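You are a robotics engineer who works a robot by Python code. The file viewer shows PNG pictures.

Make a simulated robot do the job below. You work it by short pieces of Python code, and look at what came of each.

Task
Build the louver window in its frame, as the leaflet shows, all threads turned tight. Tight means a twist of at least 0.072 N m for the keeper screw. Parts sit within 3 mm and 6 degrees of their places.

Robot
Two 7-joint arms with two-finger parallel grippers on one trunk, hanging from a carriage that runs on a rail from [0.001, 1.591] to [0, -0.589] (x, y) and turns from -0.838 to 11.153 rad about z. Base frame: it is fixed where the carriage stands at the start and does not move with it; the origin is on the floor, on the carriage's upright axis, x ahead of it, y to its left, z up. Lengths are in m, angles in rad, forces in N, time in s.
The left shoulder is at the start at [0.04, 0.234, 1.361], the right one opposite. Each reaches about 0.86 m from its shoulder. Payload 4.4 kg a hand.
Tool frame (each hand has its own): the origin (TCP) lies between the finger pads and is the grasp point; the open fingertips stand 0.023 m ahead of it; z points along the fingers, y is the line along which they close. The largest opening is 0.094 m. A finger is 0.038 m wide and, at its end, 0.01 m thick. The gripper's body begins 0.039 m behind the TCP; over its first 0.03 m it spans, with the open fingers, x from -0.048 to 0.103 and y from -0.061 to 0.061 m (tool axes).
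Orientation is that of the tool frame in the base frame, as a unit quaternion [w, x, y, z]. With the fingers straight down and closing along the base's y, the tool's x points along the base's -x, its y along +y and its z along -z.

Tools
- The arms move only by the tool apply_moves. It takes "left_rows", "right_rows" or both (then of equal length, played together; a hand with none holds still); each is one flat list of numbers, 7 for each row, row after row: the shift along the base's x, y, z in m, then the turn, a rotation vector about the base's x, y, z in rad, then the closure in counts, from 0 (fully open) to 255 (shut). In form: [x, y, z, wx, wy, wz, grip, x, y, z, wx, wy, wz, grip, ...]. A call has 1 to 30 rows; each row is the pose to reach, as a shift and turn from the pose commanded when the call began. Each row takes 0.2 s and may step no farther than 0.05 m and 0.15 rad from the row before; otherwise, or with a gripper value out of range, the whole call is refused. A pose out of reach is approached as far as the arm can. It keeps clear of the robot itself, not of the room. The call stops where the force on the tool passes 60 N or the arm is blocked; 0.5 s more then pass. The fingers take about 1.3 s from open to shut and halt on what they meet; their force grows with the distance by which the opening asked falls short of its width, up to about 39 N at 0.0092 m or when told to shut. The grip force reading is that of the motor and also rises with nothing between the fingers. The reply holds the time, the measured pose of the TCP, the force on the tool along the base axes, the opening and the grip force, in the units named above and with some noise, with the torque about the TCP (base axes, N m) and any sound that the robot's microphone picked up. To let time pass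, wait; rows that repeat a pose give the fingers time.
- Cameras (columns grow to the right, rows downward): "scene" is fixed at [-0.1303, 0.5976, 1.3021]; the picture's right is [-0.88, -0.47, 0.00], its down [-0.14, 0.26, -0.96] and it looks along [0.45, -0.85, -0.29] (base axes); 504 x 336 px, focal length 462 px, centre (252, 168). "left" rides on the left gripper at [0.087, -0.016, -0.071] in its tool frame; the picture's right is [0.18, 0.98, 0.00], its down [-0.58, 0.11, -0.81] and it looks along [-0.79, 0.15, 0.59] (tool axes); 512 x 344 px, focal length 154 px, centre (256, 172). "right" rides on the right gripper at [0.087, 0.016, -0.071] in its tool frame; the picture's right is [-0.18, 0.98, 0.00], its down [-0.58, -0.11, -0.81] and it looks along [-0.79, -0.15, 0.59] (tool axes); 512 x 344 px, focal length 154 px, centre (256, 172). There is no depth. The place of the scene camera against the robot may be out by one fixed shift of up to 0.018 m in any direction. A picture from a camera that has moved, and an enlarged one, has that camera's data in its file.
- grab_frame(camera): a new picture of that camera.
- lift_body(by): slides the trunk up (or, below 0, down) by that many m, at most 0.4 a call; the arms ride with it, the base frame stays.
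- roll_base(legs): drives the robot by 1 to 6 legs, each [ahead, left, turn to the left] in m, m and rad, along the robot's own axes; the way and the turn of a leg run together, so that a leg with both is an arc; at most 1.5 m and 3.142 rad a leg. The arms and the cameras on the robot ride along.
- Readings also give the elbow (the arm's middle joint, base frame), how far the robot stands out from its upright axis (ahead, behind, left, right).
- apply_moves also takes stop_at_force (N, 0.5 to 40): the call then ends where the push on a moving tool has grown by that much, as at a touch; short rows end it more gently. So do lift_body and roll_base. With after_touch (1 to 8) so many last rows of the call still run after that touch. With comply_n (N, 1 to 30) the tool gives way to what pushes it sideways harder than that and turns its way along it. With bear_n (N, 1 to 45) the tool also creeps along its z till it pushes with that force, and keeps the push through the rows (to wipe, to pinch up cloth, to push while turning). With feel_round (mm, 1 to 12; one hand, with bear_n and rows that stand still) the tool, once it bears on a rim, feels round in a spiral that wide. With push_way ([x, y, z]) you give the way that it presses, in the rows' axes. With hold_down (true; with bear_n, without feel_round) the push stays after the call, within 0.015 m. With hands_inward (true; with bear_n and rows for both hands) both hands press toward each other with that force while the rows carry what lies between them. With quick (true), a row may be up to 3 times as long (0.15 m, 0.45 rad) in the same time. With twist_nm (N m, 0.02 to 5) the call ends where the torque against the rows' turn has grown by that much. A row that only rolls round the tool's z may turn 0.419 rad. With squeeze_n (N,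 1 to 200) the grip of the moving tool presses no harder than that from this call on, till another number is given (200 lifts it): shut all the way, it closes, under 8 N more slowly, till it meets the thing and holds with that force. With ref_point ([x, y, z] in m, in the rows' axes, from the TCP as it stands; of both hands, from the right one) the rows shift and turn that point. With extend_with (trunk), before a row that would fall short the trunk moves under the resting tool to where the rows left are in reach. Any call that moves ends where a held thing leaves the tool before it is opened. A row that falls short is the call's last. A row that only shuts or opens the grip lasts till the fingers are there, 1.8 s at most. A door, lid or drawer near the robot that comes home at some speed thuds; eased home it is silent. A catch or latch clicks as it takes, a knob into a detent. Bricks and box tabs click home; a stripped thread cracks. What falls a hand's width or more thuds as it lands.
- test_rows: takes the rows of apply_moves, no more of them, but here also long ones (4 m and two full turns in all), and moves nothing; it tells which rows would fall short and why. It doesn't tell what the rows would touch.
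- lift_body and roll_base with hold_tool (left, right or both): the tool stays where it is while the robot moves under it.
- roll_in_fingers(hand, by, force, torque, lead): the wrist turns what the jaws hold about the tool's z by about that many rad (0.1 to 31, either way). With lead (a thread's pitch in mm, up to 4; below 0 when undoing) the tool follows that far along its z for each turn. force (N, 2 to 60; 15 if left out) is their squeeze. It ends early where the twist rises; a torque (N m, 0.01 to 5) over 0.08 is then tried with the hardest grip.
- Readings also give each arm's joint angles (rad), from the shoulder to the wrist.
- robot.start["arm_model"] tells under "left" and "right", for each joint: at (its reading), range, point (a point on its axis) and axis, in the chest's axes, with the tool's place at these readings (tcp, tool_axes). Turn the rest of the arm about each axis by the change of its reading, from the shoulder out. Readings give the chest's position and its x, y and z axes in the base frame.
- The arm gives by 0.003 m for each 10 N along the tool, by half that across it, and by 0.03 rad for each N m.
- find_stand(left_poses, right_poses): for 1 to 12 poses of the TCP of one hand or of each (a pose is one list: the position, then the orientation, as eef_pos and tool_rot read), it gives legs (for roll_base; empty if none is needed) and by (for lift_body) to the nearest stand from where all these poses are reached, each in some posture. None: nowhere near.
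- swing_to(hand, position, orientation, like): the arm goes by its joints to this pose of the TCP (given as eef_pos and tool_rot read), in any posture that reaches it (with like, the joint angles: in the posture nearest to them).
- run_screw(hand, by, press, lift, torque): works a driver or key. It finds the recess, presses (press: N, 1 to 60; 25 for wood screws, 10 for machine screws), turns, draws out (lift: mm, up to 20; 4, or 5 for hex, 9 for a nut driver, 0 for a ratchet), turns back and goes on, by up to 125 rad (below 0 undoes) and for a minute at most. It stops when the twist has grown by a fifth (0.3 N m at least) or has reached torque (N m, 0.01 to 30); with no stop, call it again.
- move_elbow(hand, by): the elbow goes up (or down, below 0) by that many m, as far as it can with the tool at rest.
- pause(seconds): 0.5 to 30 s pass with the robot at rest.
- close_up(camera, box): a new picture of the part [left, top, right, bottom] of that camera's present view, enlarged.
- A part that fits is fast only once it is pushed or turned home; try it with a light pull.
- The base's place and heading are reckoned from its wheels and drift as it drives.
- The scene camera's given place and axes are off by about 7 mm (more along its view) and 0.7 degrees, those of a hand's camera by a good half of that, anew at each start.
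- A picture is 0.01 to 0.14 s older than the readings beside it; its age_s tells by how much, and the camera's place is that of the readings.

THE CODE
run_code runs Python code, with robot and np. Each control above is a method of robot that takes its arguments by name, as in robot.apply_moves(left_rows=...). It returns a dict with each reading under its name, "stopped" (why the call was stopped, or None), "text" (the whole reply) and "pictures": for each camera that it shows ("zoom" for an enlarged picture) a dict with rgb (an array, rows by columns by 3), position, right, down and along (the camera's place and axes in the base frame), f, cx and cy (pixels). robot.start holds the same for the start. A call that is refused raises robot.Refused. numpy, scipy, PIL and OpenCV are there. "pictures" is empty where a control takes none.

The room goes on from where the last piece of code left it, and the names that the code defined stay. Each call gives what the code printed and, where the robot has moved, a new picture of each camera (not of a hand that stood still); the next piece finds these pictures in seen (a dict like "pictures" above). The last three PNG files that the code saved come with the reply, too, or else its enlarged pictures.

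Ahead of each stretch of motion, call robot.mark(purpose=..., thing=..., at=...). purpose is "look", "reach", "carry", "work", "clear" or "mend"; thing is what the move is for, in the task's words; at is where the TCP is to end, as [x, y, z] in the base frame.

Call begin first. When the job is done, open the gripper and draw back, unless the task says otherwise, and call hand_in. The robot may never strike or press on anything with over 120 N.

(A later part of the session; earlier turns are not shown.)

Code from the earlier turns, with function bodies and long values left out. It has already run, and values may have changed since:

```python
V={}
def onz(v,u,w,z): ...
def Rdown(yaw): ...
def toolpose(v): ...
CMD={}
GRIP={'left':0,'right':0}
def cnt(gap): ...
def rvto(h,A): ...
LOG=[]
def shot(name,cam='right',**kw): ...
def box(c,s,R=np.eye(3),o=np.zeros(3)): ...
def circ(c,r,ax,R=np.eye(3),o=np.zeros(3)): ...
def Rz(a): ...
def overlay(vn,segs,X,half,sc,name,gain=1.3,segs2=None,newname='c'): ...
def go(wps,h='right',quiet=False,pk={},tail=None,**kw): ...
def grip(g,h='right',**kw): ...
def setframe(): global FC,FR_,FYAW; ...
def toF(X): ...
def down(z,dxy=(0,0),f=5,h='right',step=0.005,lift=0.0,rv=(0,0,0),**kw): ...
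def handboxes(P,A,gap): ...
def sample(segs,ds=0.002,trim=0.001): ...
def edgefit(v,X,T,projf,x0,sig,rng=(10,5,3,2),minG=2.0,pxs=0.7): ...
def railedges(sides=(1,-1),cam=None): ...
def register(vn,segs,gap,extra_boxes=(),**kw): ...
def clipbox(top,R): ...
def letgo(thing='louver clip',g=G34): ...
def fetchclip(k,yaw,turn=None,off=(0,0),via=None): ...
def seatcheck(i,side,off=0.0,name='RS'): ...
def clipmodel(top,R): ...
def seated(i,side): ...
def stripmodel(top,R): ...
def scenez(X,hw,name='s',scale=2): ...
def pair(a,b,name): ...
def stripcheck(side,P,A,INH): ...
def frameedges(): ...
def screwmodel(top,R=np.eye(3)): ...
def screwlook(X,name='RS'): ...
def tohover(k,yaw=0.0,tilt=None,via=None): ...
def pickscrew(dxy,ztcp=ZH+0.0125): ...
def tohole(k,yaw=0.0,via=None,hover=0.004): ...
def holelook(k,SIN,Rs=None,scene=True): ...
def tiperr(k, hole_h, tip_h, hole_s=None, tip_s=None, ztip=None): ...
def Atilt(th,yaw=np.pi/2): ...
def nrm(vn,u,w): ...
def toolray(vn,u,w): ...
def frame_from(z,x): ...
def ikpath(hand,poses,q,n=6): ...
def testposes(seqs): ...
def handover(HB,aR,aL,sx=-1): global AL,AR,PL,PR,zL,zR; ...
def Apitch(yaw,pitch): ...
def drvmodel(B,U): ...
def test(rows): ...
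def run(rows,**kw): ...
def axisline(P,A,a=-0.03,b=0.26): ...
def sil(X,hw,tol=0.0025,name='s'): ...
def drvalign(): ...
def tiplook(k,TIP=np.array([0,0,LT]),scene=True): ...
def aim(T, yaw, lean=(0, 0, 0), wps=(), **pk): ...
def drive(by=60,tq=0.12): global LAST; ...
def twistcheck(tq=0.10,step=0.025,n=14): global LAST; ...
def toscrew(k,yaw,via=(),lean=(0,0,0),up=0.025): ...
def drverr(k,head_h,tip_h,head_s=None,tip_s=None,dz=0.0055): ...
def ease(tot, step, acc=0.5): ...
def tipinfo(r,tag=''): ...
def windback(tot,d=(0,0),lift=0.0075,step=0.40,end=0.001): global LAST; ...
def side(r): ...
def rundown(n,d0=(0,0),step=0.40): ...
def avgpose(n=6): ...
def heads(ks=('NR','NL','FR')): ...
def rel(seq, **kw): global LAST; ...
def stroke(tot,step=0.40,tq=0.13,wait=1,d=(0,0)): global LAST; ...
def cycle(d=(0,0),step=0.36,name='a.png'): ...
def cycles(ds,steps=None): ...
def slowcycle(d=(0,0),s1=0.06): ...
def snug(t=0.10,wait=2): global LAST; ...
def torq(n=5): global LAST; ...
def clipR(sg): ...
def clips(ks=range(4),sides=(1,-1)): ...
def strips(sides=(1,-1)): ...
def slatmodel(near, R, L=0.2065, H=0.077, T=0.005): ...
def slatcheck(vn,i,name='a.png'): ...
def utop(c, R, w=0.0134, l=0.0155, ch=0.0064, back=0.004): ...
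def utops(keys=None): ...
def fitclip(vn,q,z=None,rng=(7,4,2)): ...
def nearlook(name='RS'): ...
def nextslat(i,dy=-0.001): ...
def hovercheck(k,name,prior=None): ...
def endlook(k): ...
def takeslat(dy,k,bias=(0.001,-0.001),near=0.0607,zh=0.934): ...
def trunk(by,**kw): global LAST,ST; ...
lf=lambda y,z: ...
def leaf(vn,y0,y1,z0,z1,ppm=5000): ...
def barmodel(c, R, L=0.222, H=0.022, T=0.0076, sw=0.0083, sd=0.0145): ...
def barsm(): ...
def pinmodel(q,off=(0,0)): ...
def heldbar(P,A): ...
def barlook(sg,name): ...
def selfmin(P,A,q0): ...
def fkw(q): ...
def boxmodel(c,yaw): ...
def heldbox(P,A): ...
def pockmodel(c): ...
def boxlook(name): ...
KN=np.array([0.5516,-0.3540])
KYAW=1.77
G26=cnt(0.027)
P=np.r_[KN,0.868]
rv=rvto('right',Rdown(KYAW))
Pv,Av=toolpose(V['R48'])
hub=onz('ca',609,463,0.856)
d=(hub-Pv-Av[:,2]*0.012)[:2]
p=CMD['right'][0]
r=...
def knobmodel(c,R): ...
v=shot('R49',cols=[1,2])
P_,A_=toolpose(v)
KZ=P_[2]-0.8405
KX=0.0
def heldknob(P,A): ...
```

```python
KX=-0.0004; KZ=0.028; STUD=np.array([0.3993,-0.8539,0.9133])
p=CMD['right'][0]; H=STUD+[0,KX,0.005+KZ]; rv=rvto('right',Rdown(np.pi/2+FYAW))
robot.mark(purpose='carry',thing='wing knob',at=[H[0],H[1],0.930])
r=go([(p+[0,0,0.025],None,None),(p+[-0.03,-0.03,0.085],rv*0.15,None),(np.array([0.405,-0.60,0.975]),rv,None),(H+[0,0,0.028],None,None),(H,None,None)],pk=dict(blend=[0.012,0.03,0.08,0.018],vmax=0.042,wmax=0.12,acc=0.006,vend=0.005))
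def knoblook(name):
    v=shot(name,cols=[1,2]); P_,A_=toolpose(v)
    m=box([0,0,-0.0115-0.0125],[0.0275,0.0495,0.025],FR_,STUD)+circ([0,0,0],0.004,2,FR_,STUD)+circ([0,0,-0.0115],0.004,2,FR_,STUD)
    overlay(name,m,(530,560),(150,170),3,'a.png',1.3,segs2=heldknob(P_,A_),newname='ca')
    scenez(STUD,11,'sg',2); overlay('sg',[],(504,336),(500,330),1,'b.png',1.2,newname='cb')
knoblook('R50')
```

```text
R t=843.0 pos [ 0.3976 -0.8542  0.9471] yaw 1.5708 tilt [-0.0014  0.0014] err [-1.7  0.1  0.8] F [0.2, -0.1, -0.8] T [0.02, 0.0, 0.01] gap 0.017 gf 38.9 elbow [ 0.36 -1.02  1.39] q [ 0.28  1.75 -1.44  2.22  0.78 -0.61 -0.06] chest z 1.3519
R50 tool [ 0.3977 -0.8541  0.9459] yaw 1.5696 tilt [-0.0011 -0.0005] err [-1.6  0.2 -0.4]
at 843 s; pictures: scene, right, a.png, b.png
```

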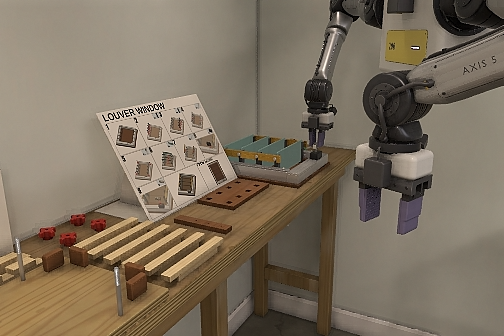

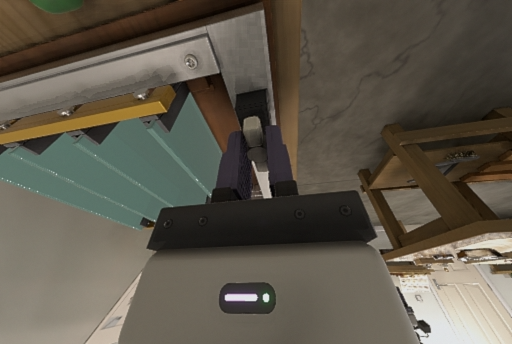

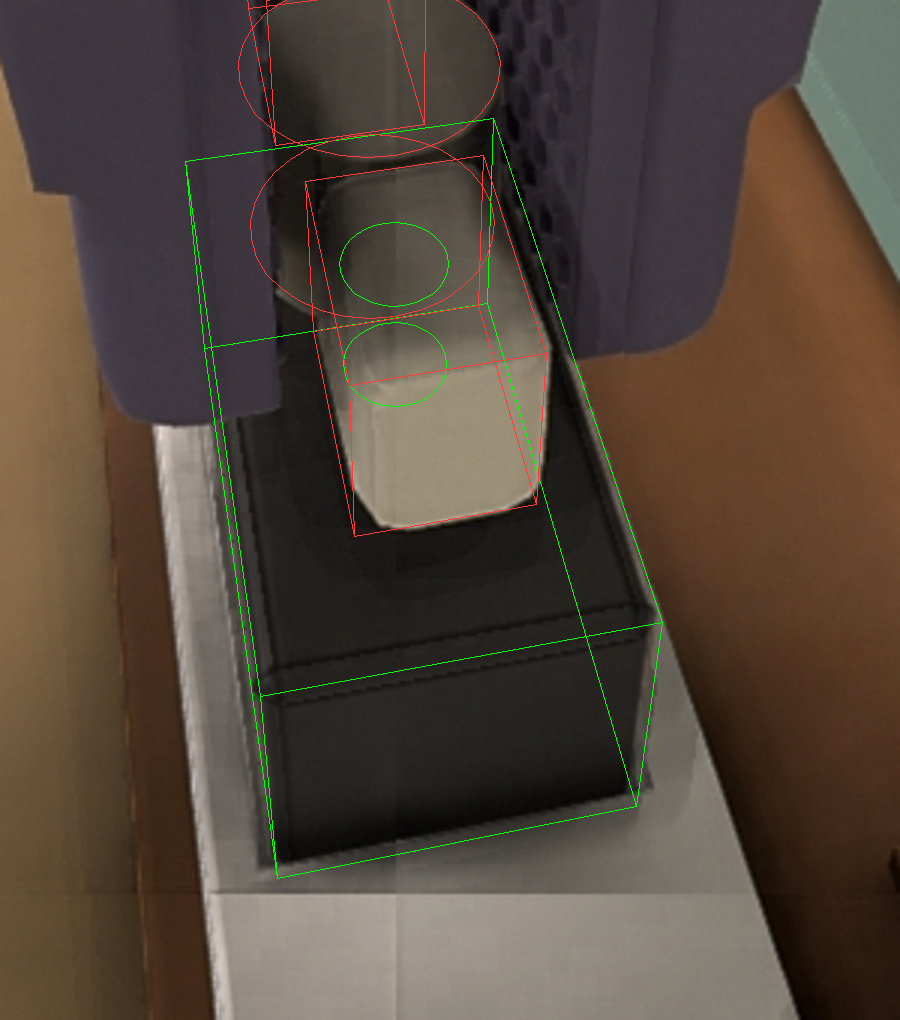

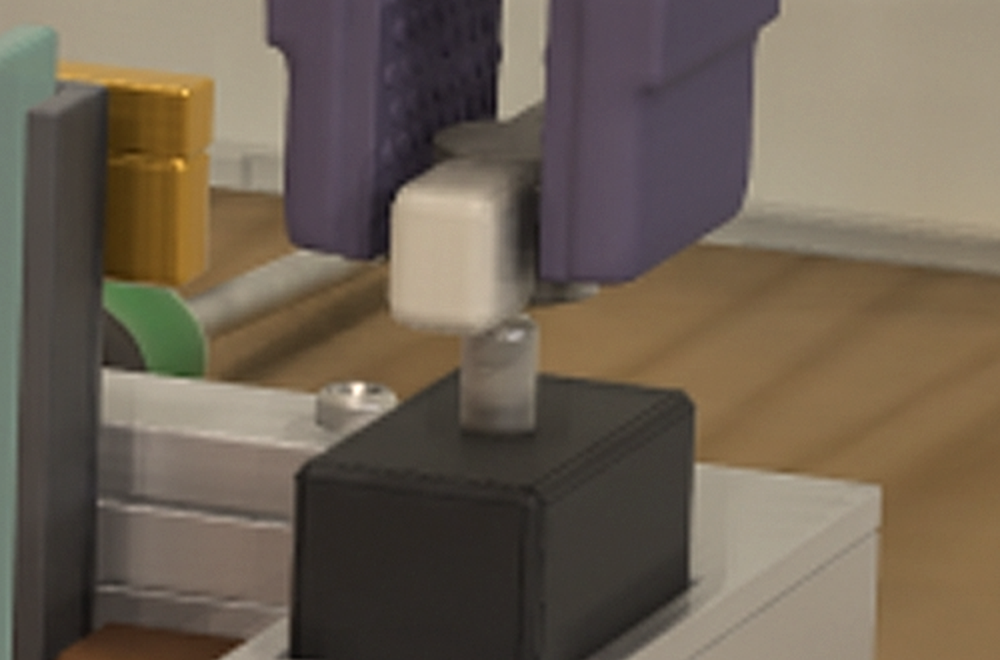

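```python
r=down(0.927,(0.0014,0.0004),f=6,step=0.003)
knoblook('R51')
```

```text
R t=844.5 pos [ 0.3994 -0.8526  0.9433] yaw 1.5708 tilt [-0.0028  0.0028] err [-1.3  1.3  0. ] F [-0.9, -0.5, 1.4] T [0.03, 0.01, 0.0] gap 0.017 gf 39.0 elbow [ 0.36 -1.02  1.38] q [ 0.28  1.74 -1.43  2.21  0.78 -0.61 -0.07] chest z 1.3519
   > stopped in row 5 (right hand): the force on the tool changed by as much as was asked; the commanded pose now lies on the row's line, as far along as the tool got
R51 tool [ 0.4    -0.8543  0.9426] yaw 1.5677 tilt [-0.003   0.0008] err [-0.7 -0.4 -0.7]
at 844 s; pictures: scene, right, a.png, b.png
```

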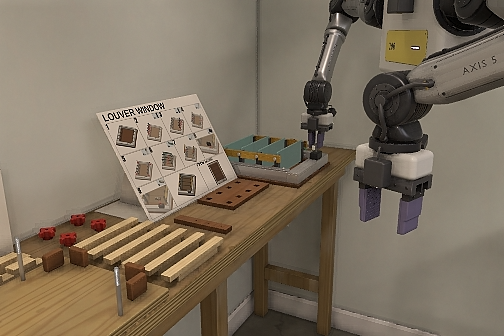

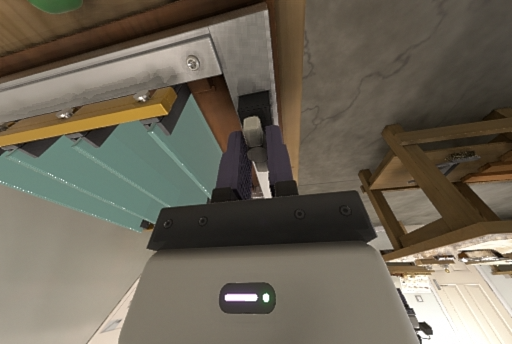

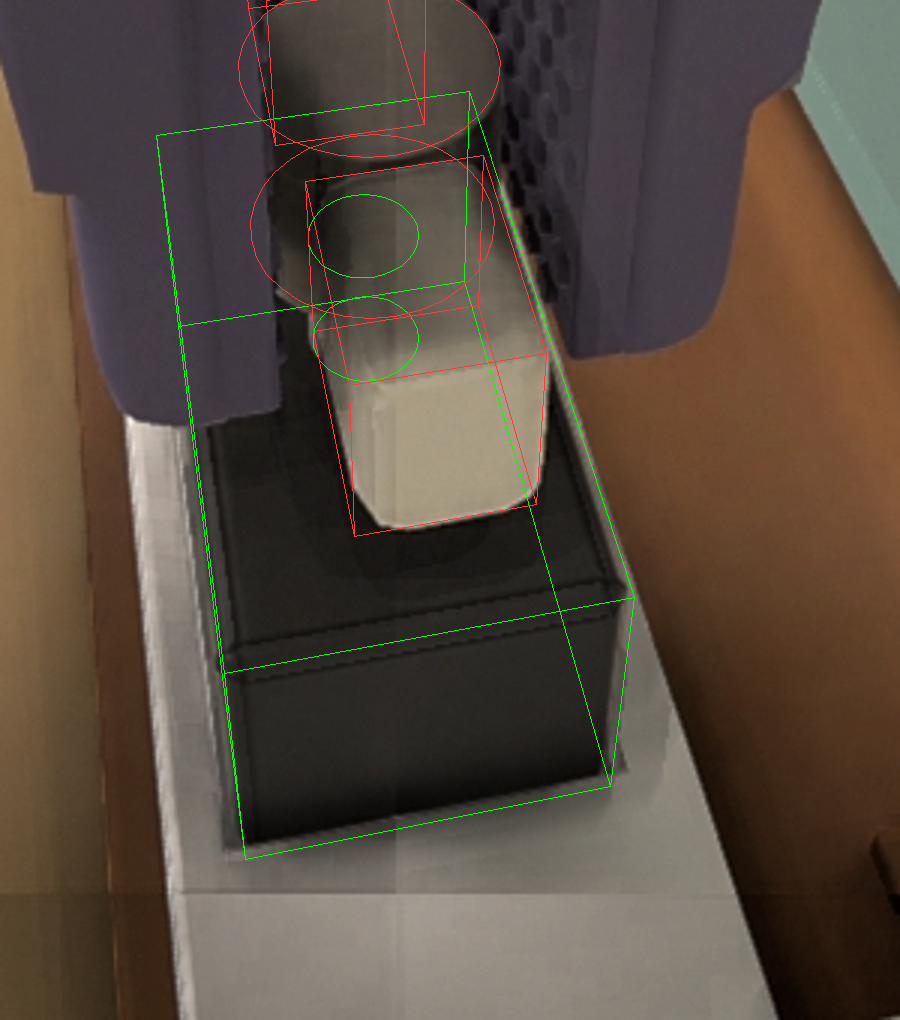

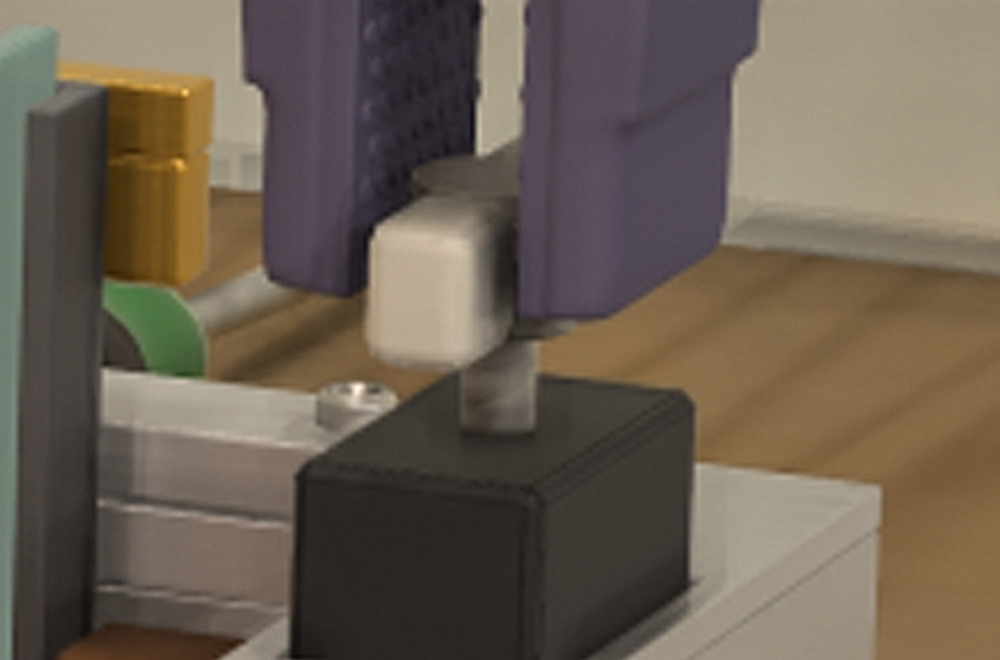

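```python
r=run({'right':np.array([[-0.0005,0.0002,0.001,0,0,0,255],[-0.001,0.0004,0.001,0,0,0,255]])})
knoblook('R52')
```

```text
R t=844.9 pos [ 0.3994 -0.8533  0.9436] yaw 1.5708 tilt [-0.0014  0.0014] err [-0.3  0.2 -0.7] F [0.1, -0.1, 0.3] T [0.0, 0.01, 0.0] gap 0.017 gf 38.7 elbow [ 0.36 -1.02  1.38] q [ 0.28  1.74 -1.43  2.21  0.78 -0.61 -0.07] chest z 1.3519
R52 tool [ 0.4008 -0.8543  0.9436] yaw 1.5683 tilt [-0.0006 -0.0005] err [ 1.1 -0.8 -0.7]
at 845 s; pictures: scene, a.png, b.png
```

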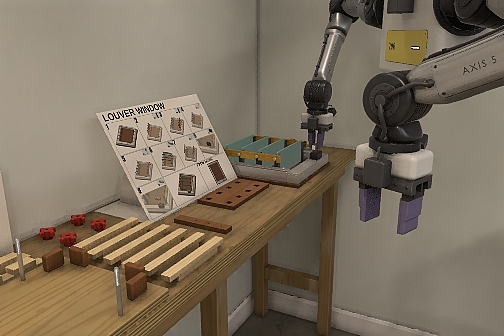

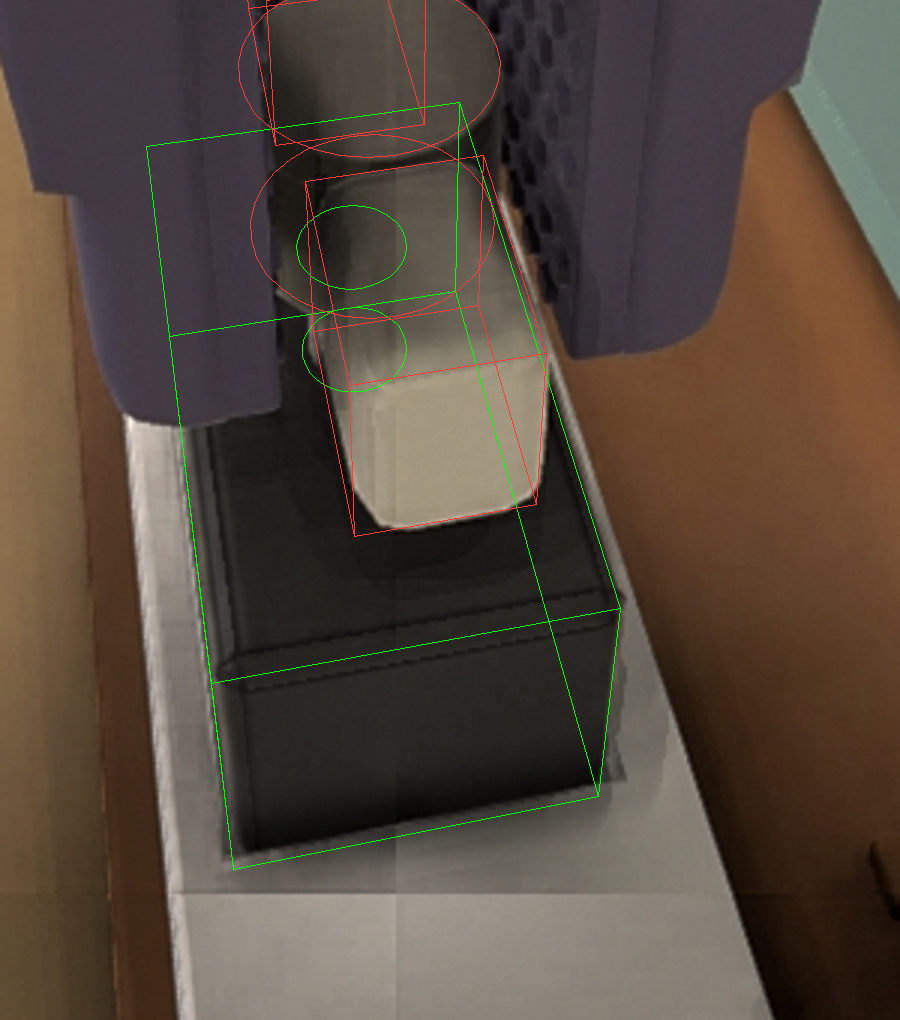

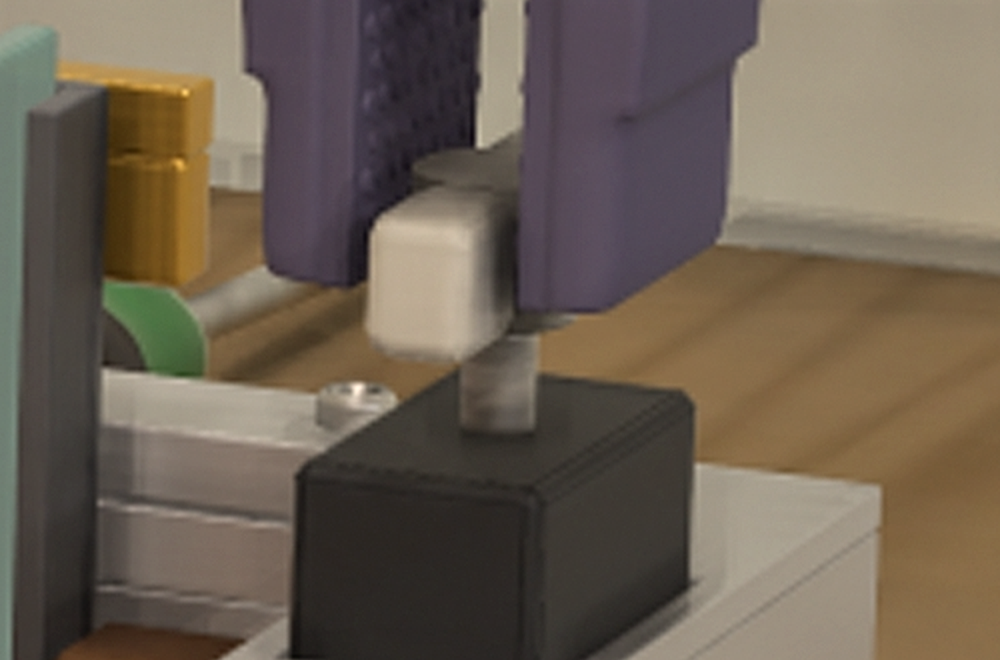

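```python
print(CMD, GRIP)
knoblook('R90')
```

```text
{'left': (array([-0.001 , -0.053 ,  1.0449]), array([[-0.3641, -0.9314, -0.0029],
       [-0.9314,  0.364 ,  0.0077],
       [-0.0062,  0.0055, -1.    ]])), 'right': (array([ 0.3997, -0.8535,  0.9443]), array([[-0.0029, -1.    ,  0.    ],
       [-1.    ,  0.0029,  0.    ],
       [ 0.    ,  0.    , -1.    ]]))} {'left': 113.93617021276596, 'right': 255.0}
R90 tool [ 0.4008 -0.8543  0.9436] yaw 1.5683 tilt [-0.0006 -0.0005] err [ 1.1 -0.8 -0.7]
at 845 s; pictures: a.png, b.png
```

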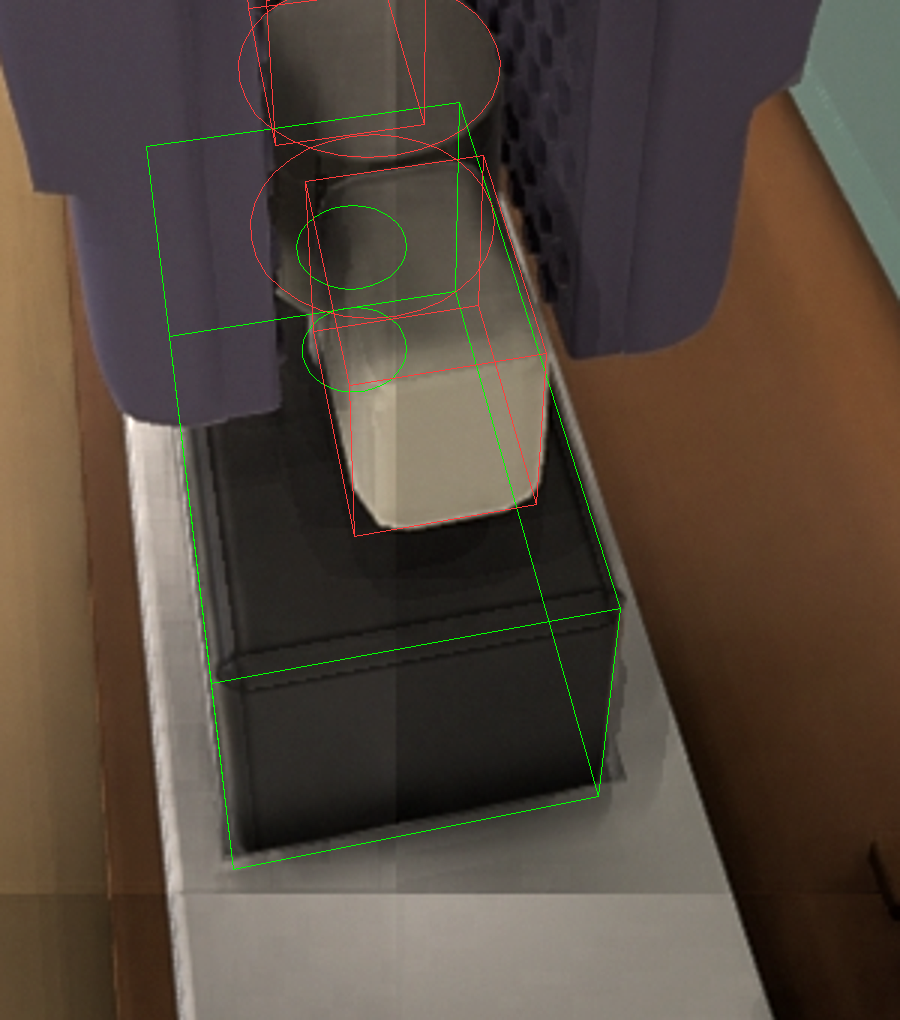

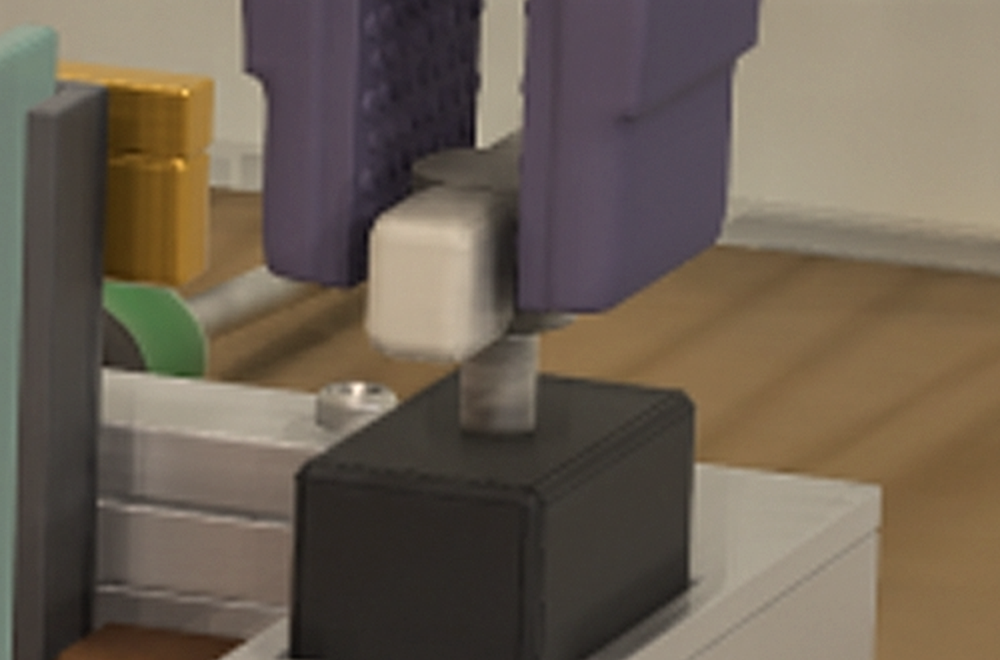

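```python
robot.mark(purpose='carry',thing='wing knob',at=[0.3993,-0.8539,0.931])
r=run({'right':np.array([[-0.0009,0.0004,0.0002,0,0,0,255],[-0.0009,0.0004,0.0002,0,0,0,255]])})
knoblook('R91')
```

```text
R t=845.5 pos [ 0.3988 -0.8539  0.9432] yaw 1.5708 tilt [-0.0014  0.0014] err [ 0.  -0.8 -1.3] F [-0.1, 0.3, 0.1] T [0.0, 0.0, 0.05] gap 0.017 gf 38.9 elbow [ 0.36 -1.02  1.38] q [ 0.28  1.74 -1.43  2.22  0.78 -0.62 -0.06] chest z 1.3519
R91 tool [ 0.4003 -0.8531  0.9431] yaw 1.5689 tilt [-0.0008 -0.0009] err [ 1.5  0.  -1.3]
at 845 s; pictures: scene, a.png, b.png
```

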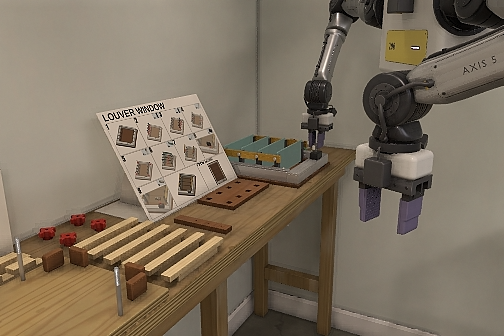

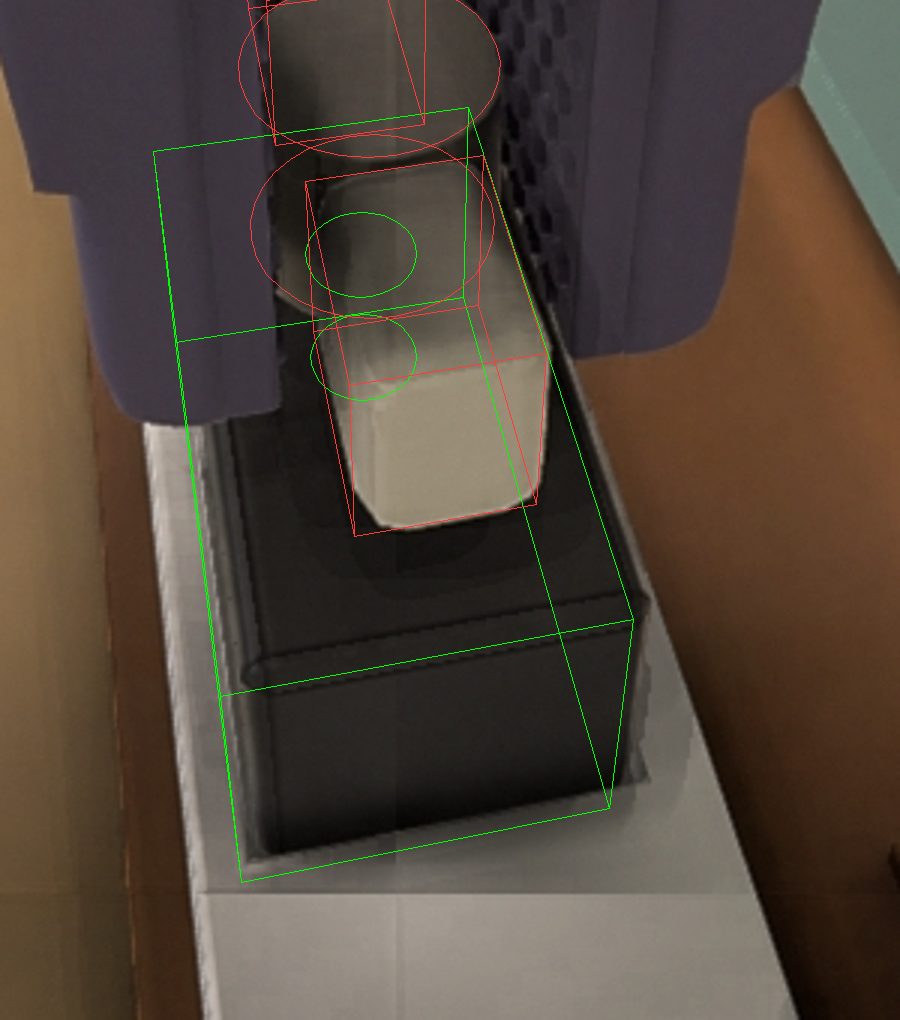

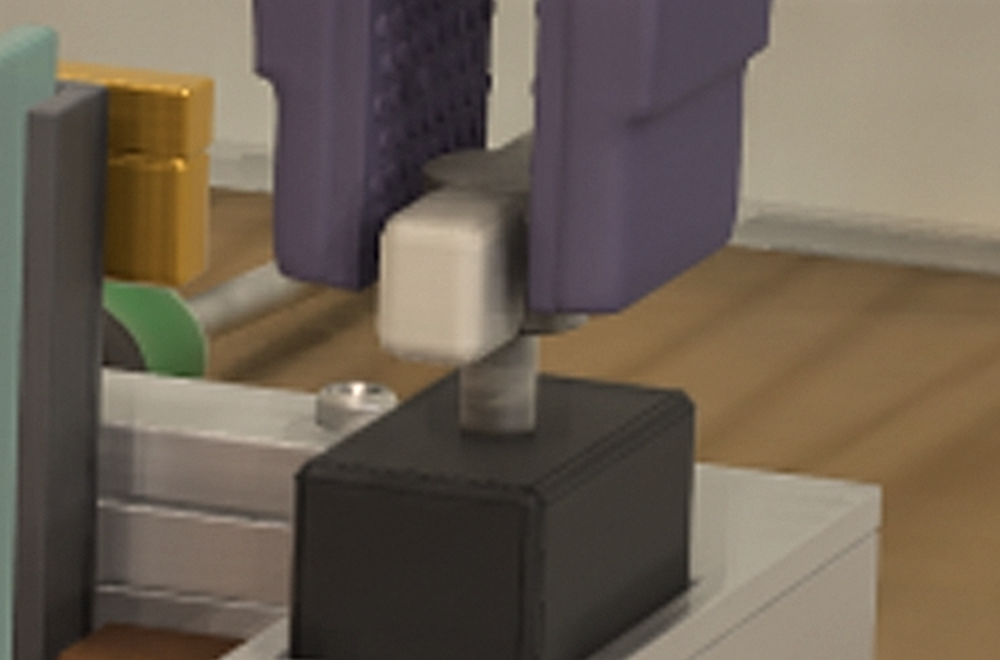

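```python
from PIL import Image
z=robot.close_up(camera='scene',box=[125,150,235,225])
Image.fromarray(z['pictures']['zoom']['rgb']).resize((1320,900),Image.LANCZOS).save('a.png')
import os; print([f for f in os.listdir('.') if f.endswith('.png')][:80])
```

```text
['r.png', 'a.png', 'c.png', 'L1.png', 's.png', 'h.png', 'sheet.png', 'R4.png', 'o.png', 'R1.png', 'S1.png', 'b.png']
at 845 s; pictures: a.png
```

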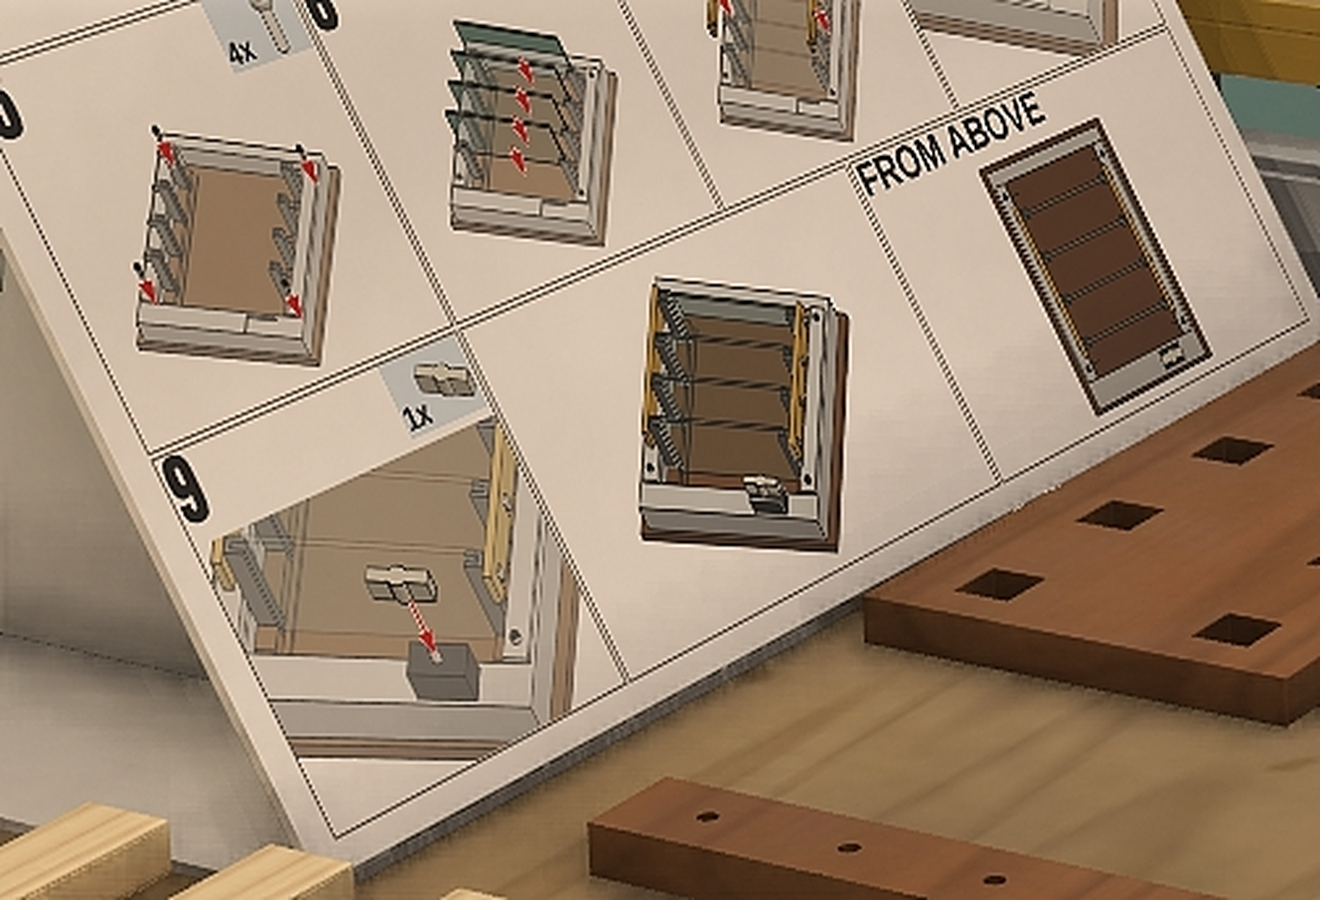

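```python
robot.mark(purpose='carry',thing='wing knob',at=[0.3993,-0.8539,0.931])
r=down(0.928,dxy=(0.0003,-0.0001),f=6,step=0.004)
knoblook('R92')
```

```text
R t=847.4 pos [ 0.3997 -0.8545  0.9311] yaw 1.5708 tilt [-0.0028  0.    ] err [ 0.6 -1.3  0. ] F [0.8, -1.5, 0.8] T [0.0, 0.02, -0.02] gap 0.017 gf 39.1 elbow [ 0.37 -1.02  1.37] q [ 0.27  1.71 -1.44  2.19  0.76 -0.61 -0.05] chest z 1.3519
   > heard: snap
   > stopped in row 6 (right hand): the force on the tool changed by as much as was asked; the commanded pose now lies on the row's line, as far along as the tool got
R92 tool [ 0.4    -0.8544  0.9326] yaw 1.5699 tilt [-0.0016  0.0007] err [ 0.9 -1.2  1.6]
at 847 s; pictures: scene, right, a.png, b.png
```

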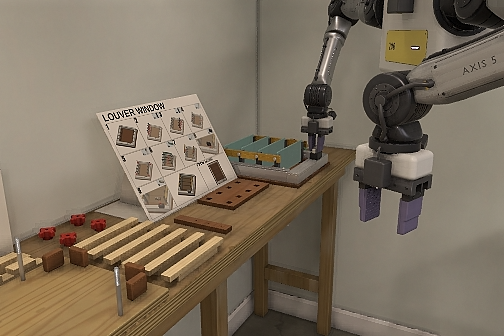

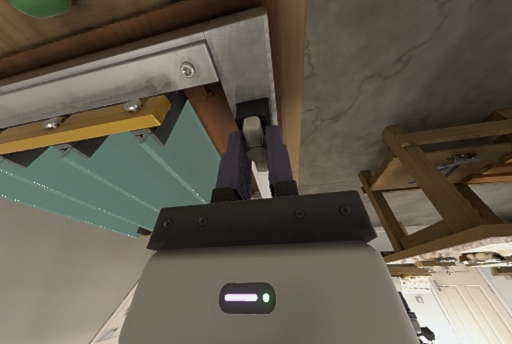

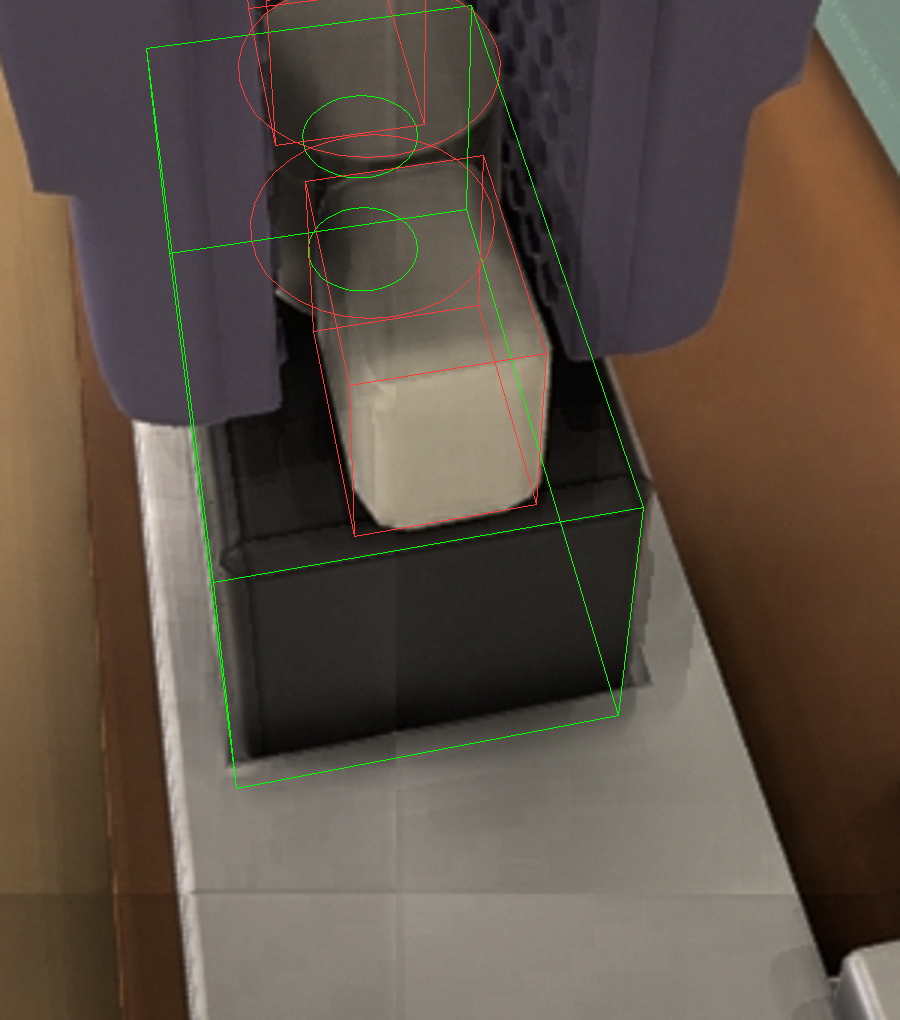

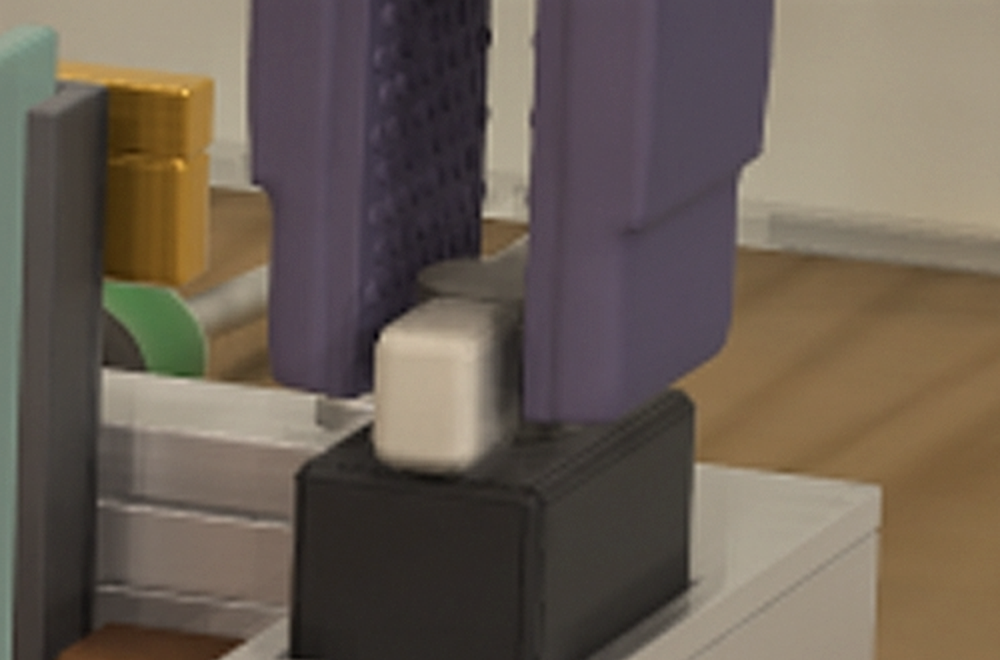

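```python
robot.mark(purpose='work',thing='wing knob',at=[0.3995,-0.854,0.933])
r=run({'right':np.array([[0,0,0.002,0,0,0,255],[0,0,0.004,0,0,0,255]])},stop_at_force=4)
scenez(STUD,11,'sg',2); overlay('sg',[],(504,336),(500,330),1,'b.png',1.2,newname='cb')
```

```text
R t=848.3 pos [ 0.3995 -0.8542  0.9311] yaw 1.5708 tilt [-0.0014  0.0014] err [ 0.4 -1.   0. ] F [0.2, -0.3, -0.4] T [0.0, -0.01, 0.01] gap 0.017 gf 39.2 elbow [ 0.37 -1.02  1.37] q [ 0.27  1.71 -1.44  2.19  0.75 -0.61 -0.05] chest z 1.352
   > heard: pop
   > stopped in row 2 (right hand): the force on the tool changed by as much as was asked; the commanded pose now lies on the row's line, as far along as the tool got
at 848 s; pictures: scene, b.png
```

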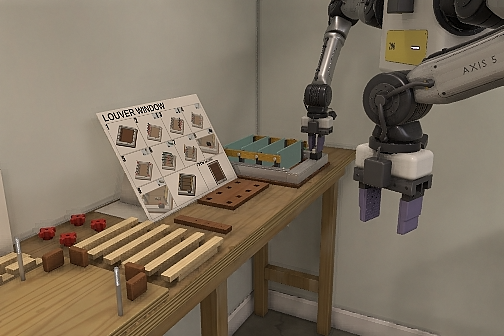

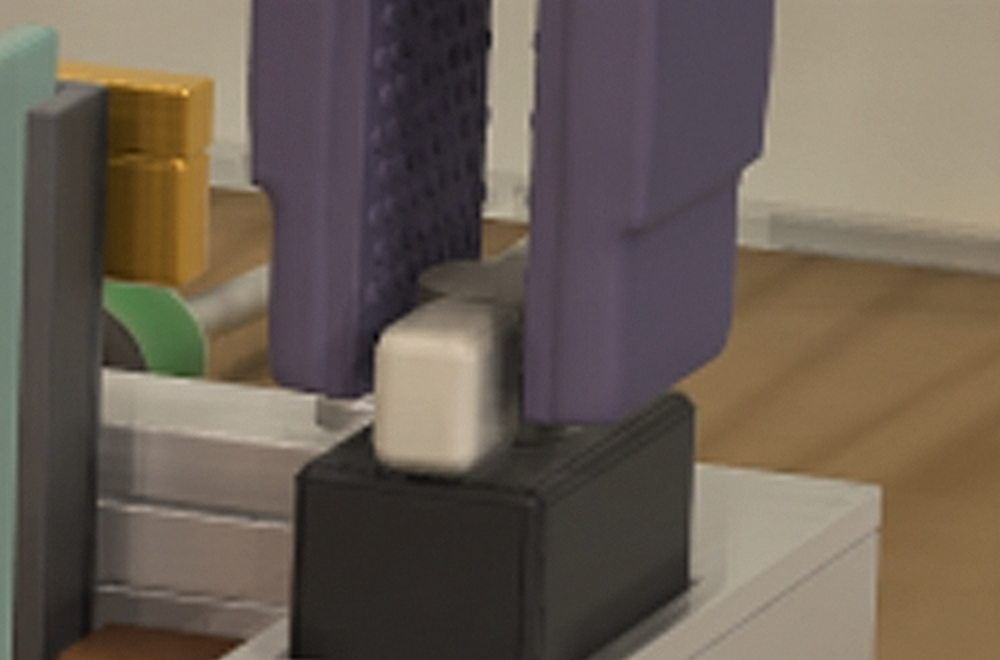

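```python
pre=robot.close_up(camera='scene',box=[305,143,327,165])['pictures']['zoom']['rgb']
robot.mark(purpose='mend',thing='wing knob',at=[0.3995,-0.854,0.930])
r=run({'right':np.array([[0,0,-0.001*k,0,0,0,255] for k in (1,2,3,4)]+[[0,0,-0.004,0,0,0,255]])},stop_at_force=9)
print(r['text'])
scenez(STUD,11,'sg',2); overlay('sg',[],(504,336),(500,330),1,'b.png',1.2,newname='cb')
```

```text
R t=849.7 pos [ 0.3986 -0.8542  0.9318] yaw 1.5708 tilt [-0.0028  0.    ] err [-0.5 -1.   0.7] F [0.1, -1.2, -0.9] T [-0.04, 0.02, 0.03] gap 0.017 gf 39.7 elbow [ 0.37 -1.02  1.38] q [ 0.27  1.71 -1.44  2.19  0.75 -0.61 -0.04] chest z 1.3519
   > stopped in row 4 (right hand): the force on the tool changed by as much as was asked; the commanded pose now lies on the row's line, as far along as the tool got
time_s: 849.7
left_eef_pos: [-0.0008, -0.0525, 1.0462]
left_tool_rot: [0.001, -0.564, 0.826, 0.004]
left_force: [-0.7, -0.4, -0.2]
left_ft_torque: [-0.01, 0.0, 0.03]
left_finger_gap: 0.0518
left_gripper_force: 0.1
left_joint angles: [0.187, 1.625, -0.778, 2.405, 1.138, -1.15, 1.517]
left_elbow: [-0.2836, 0.0082, 1.3546]
right_eef_pos: [0.3986, -0.8542, 0.9318]
right_tool_rot: [-0.001, -0.707, 0.707, -0.001]
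right_force: [0.1, -1.2, -0.9]
right_ft_torque: [-0.04, 0.02, 0.03]
right_finger_gap: 0.017
right_gripper_force: 39.7
right_joint angles: [0.272, 1.71, -1.436, 2.19, 0.752, -0.614, -0.045]
right_elbow: [0.3698, -1.0186, 1.3753]
right joints allow a turn about the tool's z of: [3.142, -4.363]
trunk travel left (down, up): [-0.569, 0.201]
robot x, y, heading: [-0.0, -0.5294, 0.583]
stands out: [0.32, 0.094, 0.682, 0.678]
chest position: [-0.0001, -0.5332, 1.3519]
chest axes: [[0.8332, 0.553, -0.0001], [-0.553, 0.8332, -0.0002], [-0.0001, 0.0002, 1.0]]
stopped in row 4 (right hand): the force on the tool changed by as much as was asked; the commanded pose now lies on the row's line, as far along as the tool got
at 850 s; pictures: scene, b.png
```

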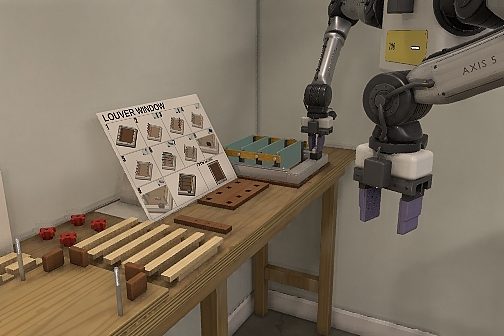

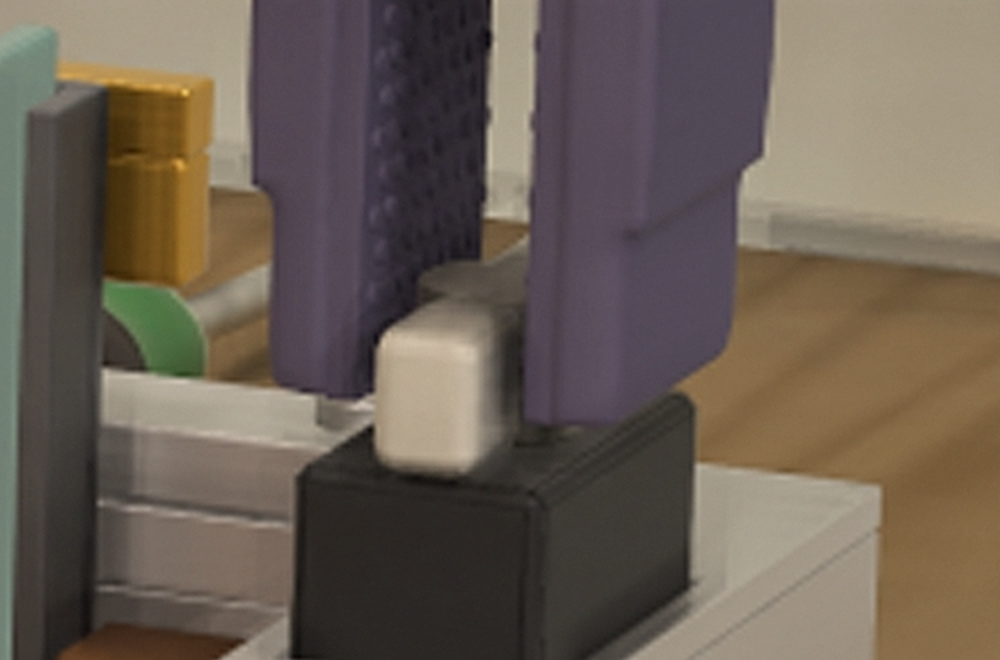

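```python
robot.mark(purpose='mend',thing='wing knob',at=[0.3995,-0.854,0.935])
r=run({'right':np.array([[0,0,dz/1000,0,0,0,255] for dz in (0.5,1,1.5,2,2.5,3,3.5,4)])},stop_at_force=3)
scenez(STUD-[0,0,0.012],14,'sg',2); overlay('sg',[],(504,336),(500,330),1,'b.png',1.2,newname='cb')
```

```text
R t=851.6 pos [ 0.3995 -0.8534  0.9343] yaw 1.5708 tilt [-0.0014  0.0014] err [ 0.4 -0.2 -0.8] F [0.5, -0.1, -1.1] T [0.01, 0.0, 0.03] gap 0.017 gf 38.8 elbow [ 0.37 -1.02  1.38] q [ 0.27  1.72 -1.43  2.2   0.76 -0.61 -0.05] chest z 1.352
at 852 s; pictures: scene, b.png
```

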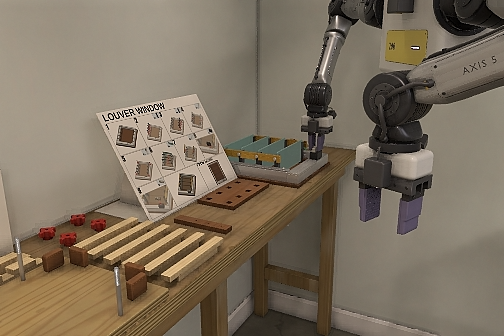

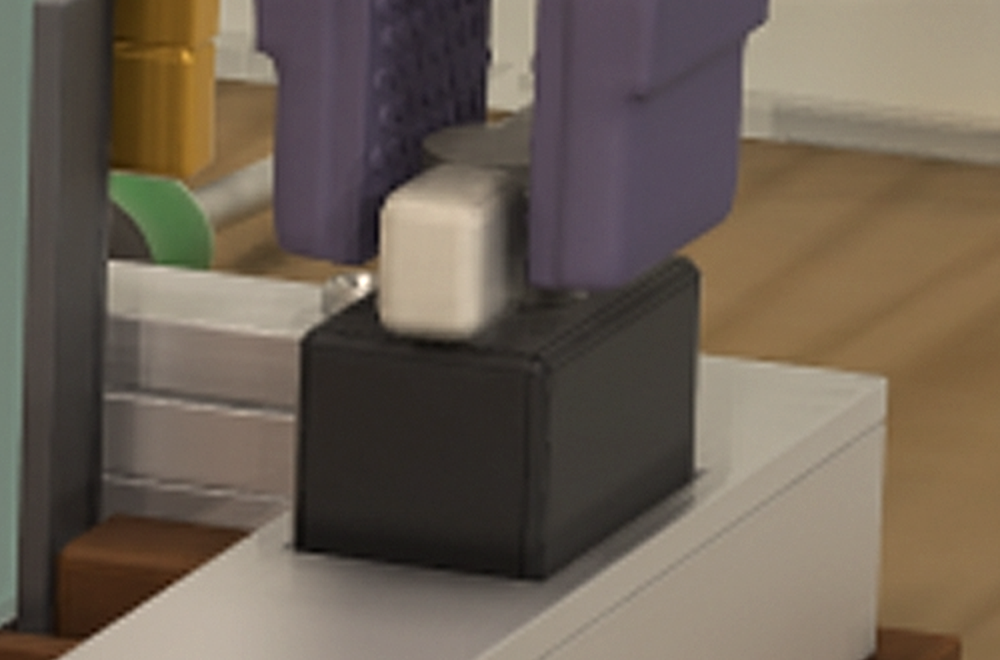

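```python
robot.mark(purpose='mend',thing='operator box',at=[0.3995,-0.854,0.931])
r=down(0.9275,f=8,step=0.002)
scenez(STUD-[0,0,0.012],14,'sg',2); overlay('sg',[],(504,336),(500,330),1,'b.png',1.2,newname='cb')
```

```text
R t=853.1 pos [ 0.3987 -0.8539  0.9325] yaw 1.5708 tilt [-0.0014  0.0014] err [-0.4 -0.7  0. ] F [-0.2, 0.3, 1.5] T [0.0, 0.04, -0.01] gap 0.017 gf 38.9 elbow [ 0.37 -1.02  1.37] q [ 0.27  1.71 -1.44  2.19  0.76 -0.61 -0.05] chest z 1.3518
   > stopped in row 4 (right hand): the force on the tool changed by as much as was asked; the commanded pose now lies on the row's line, as far along as the tool got
at 853 s; pictures: scene, right, b.png
```

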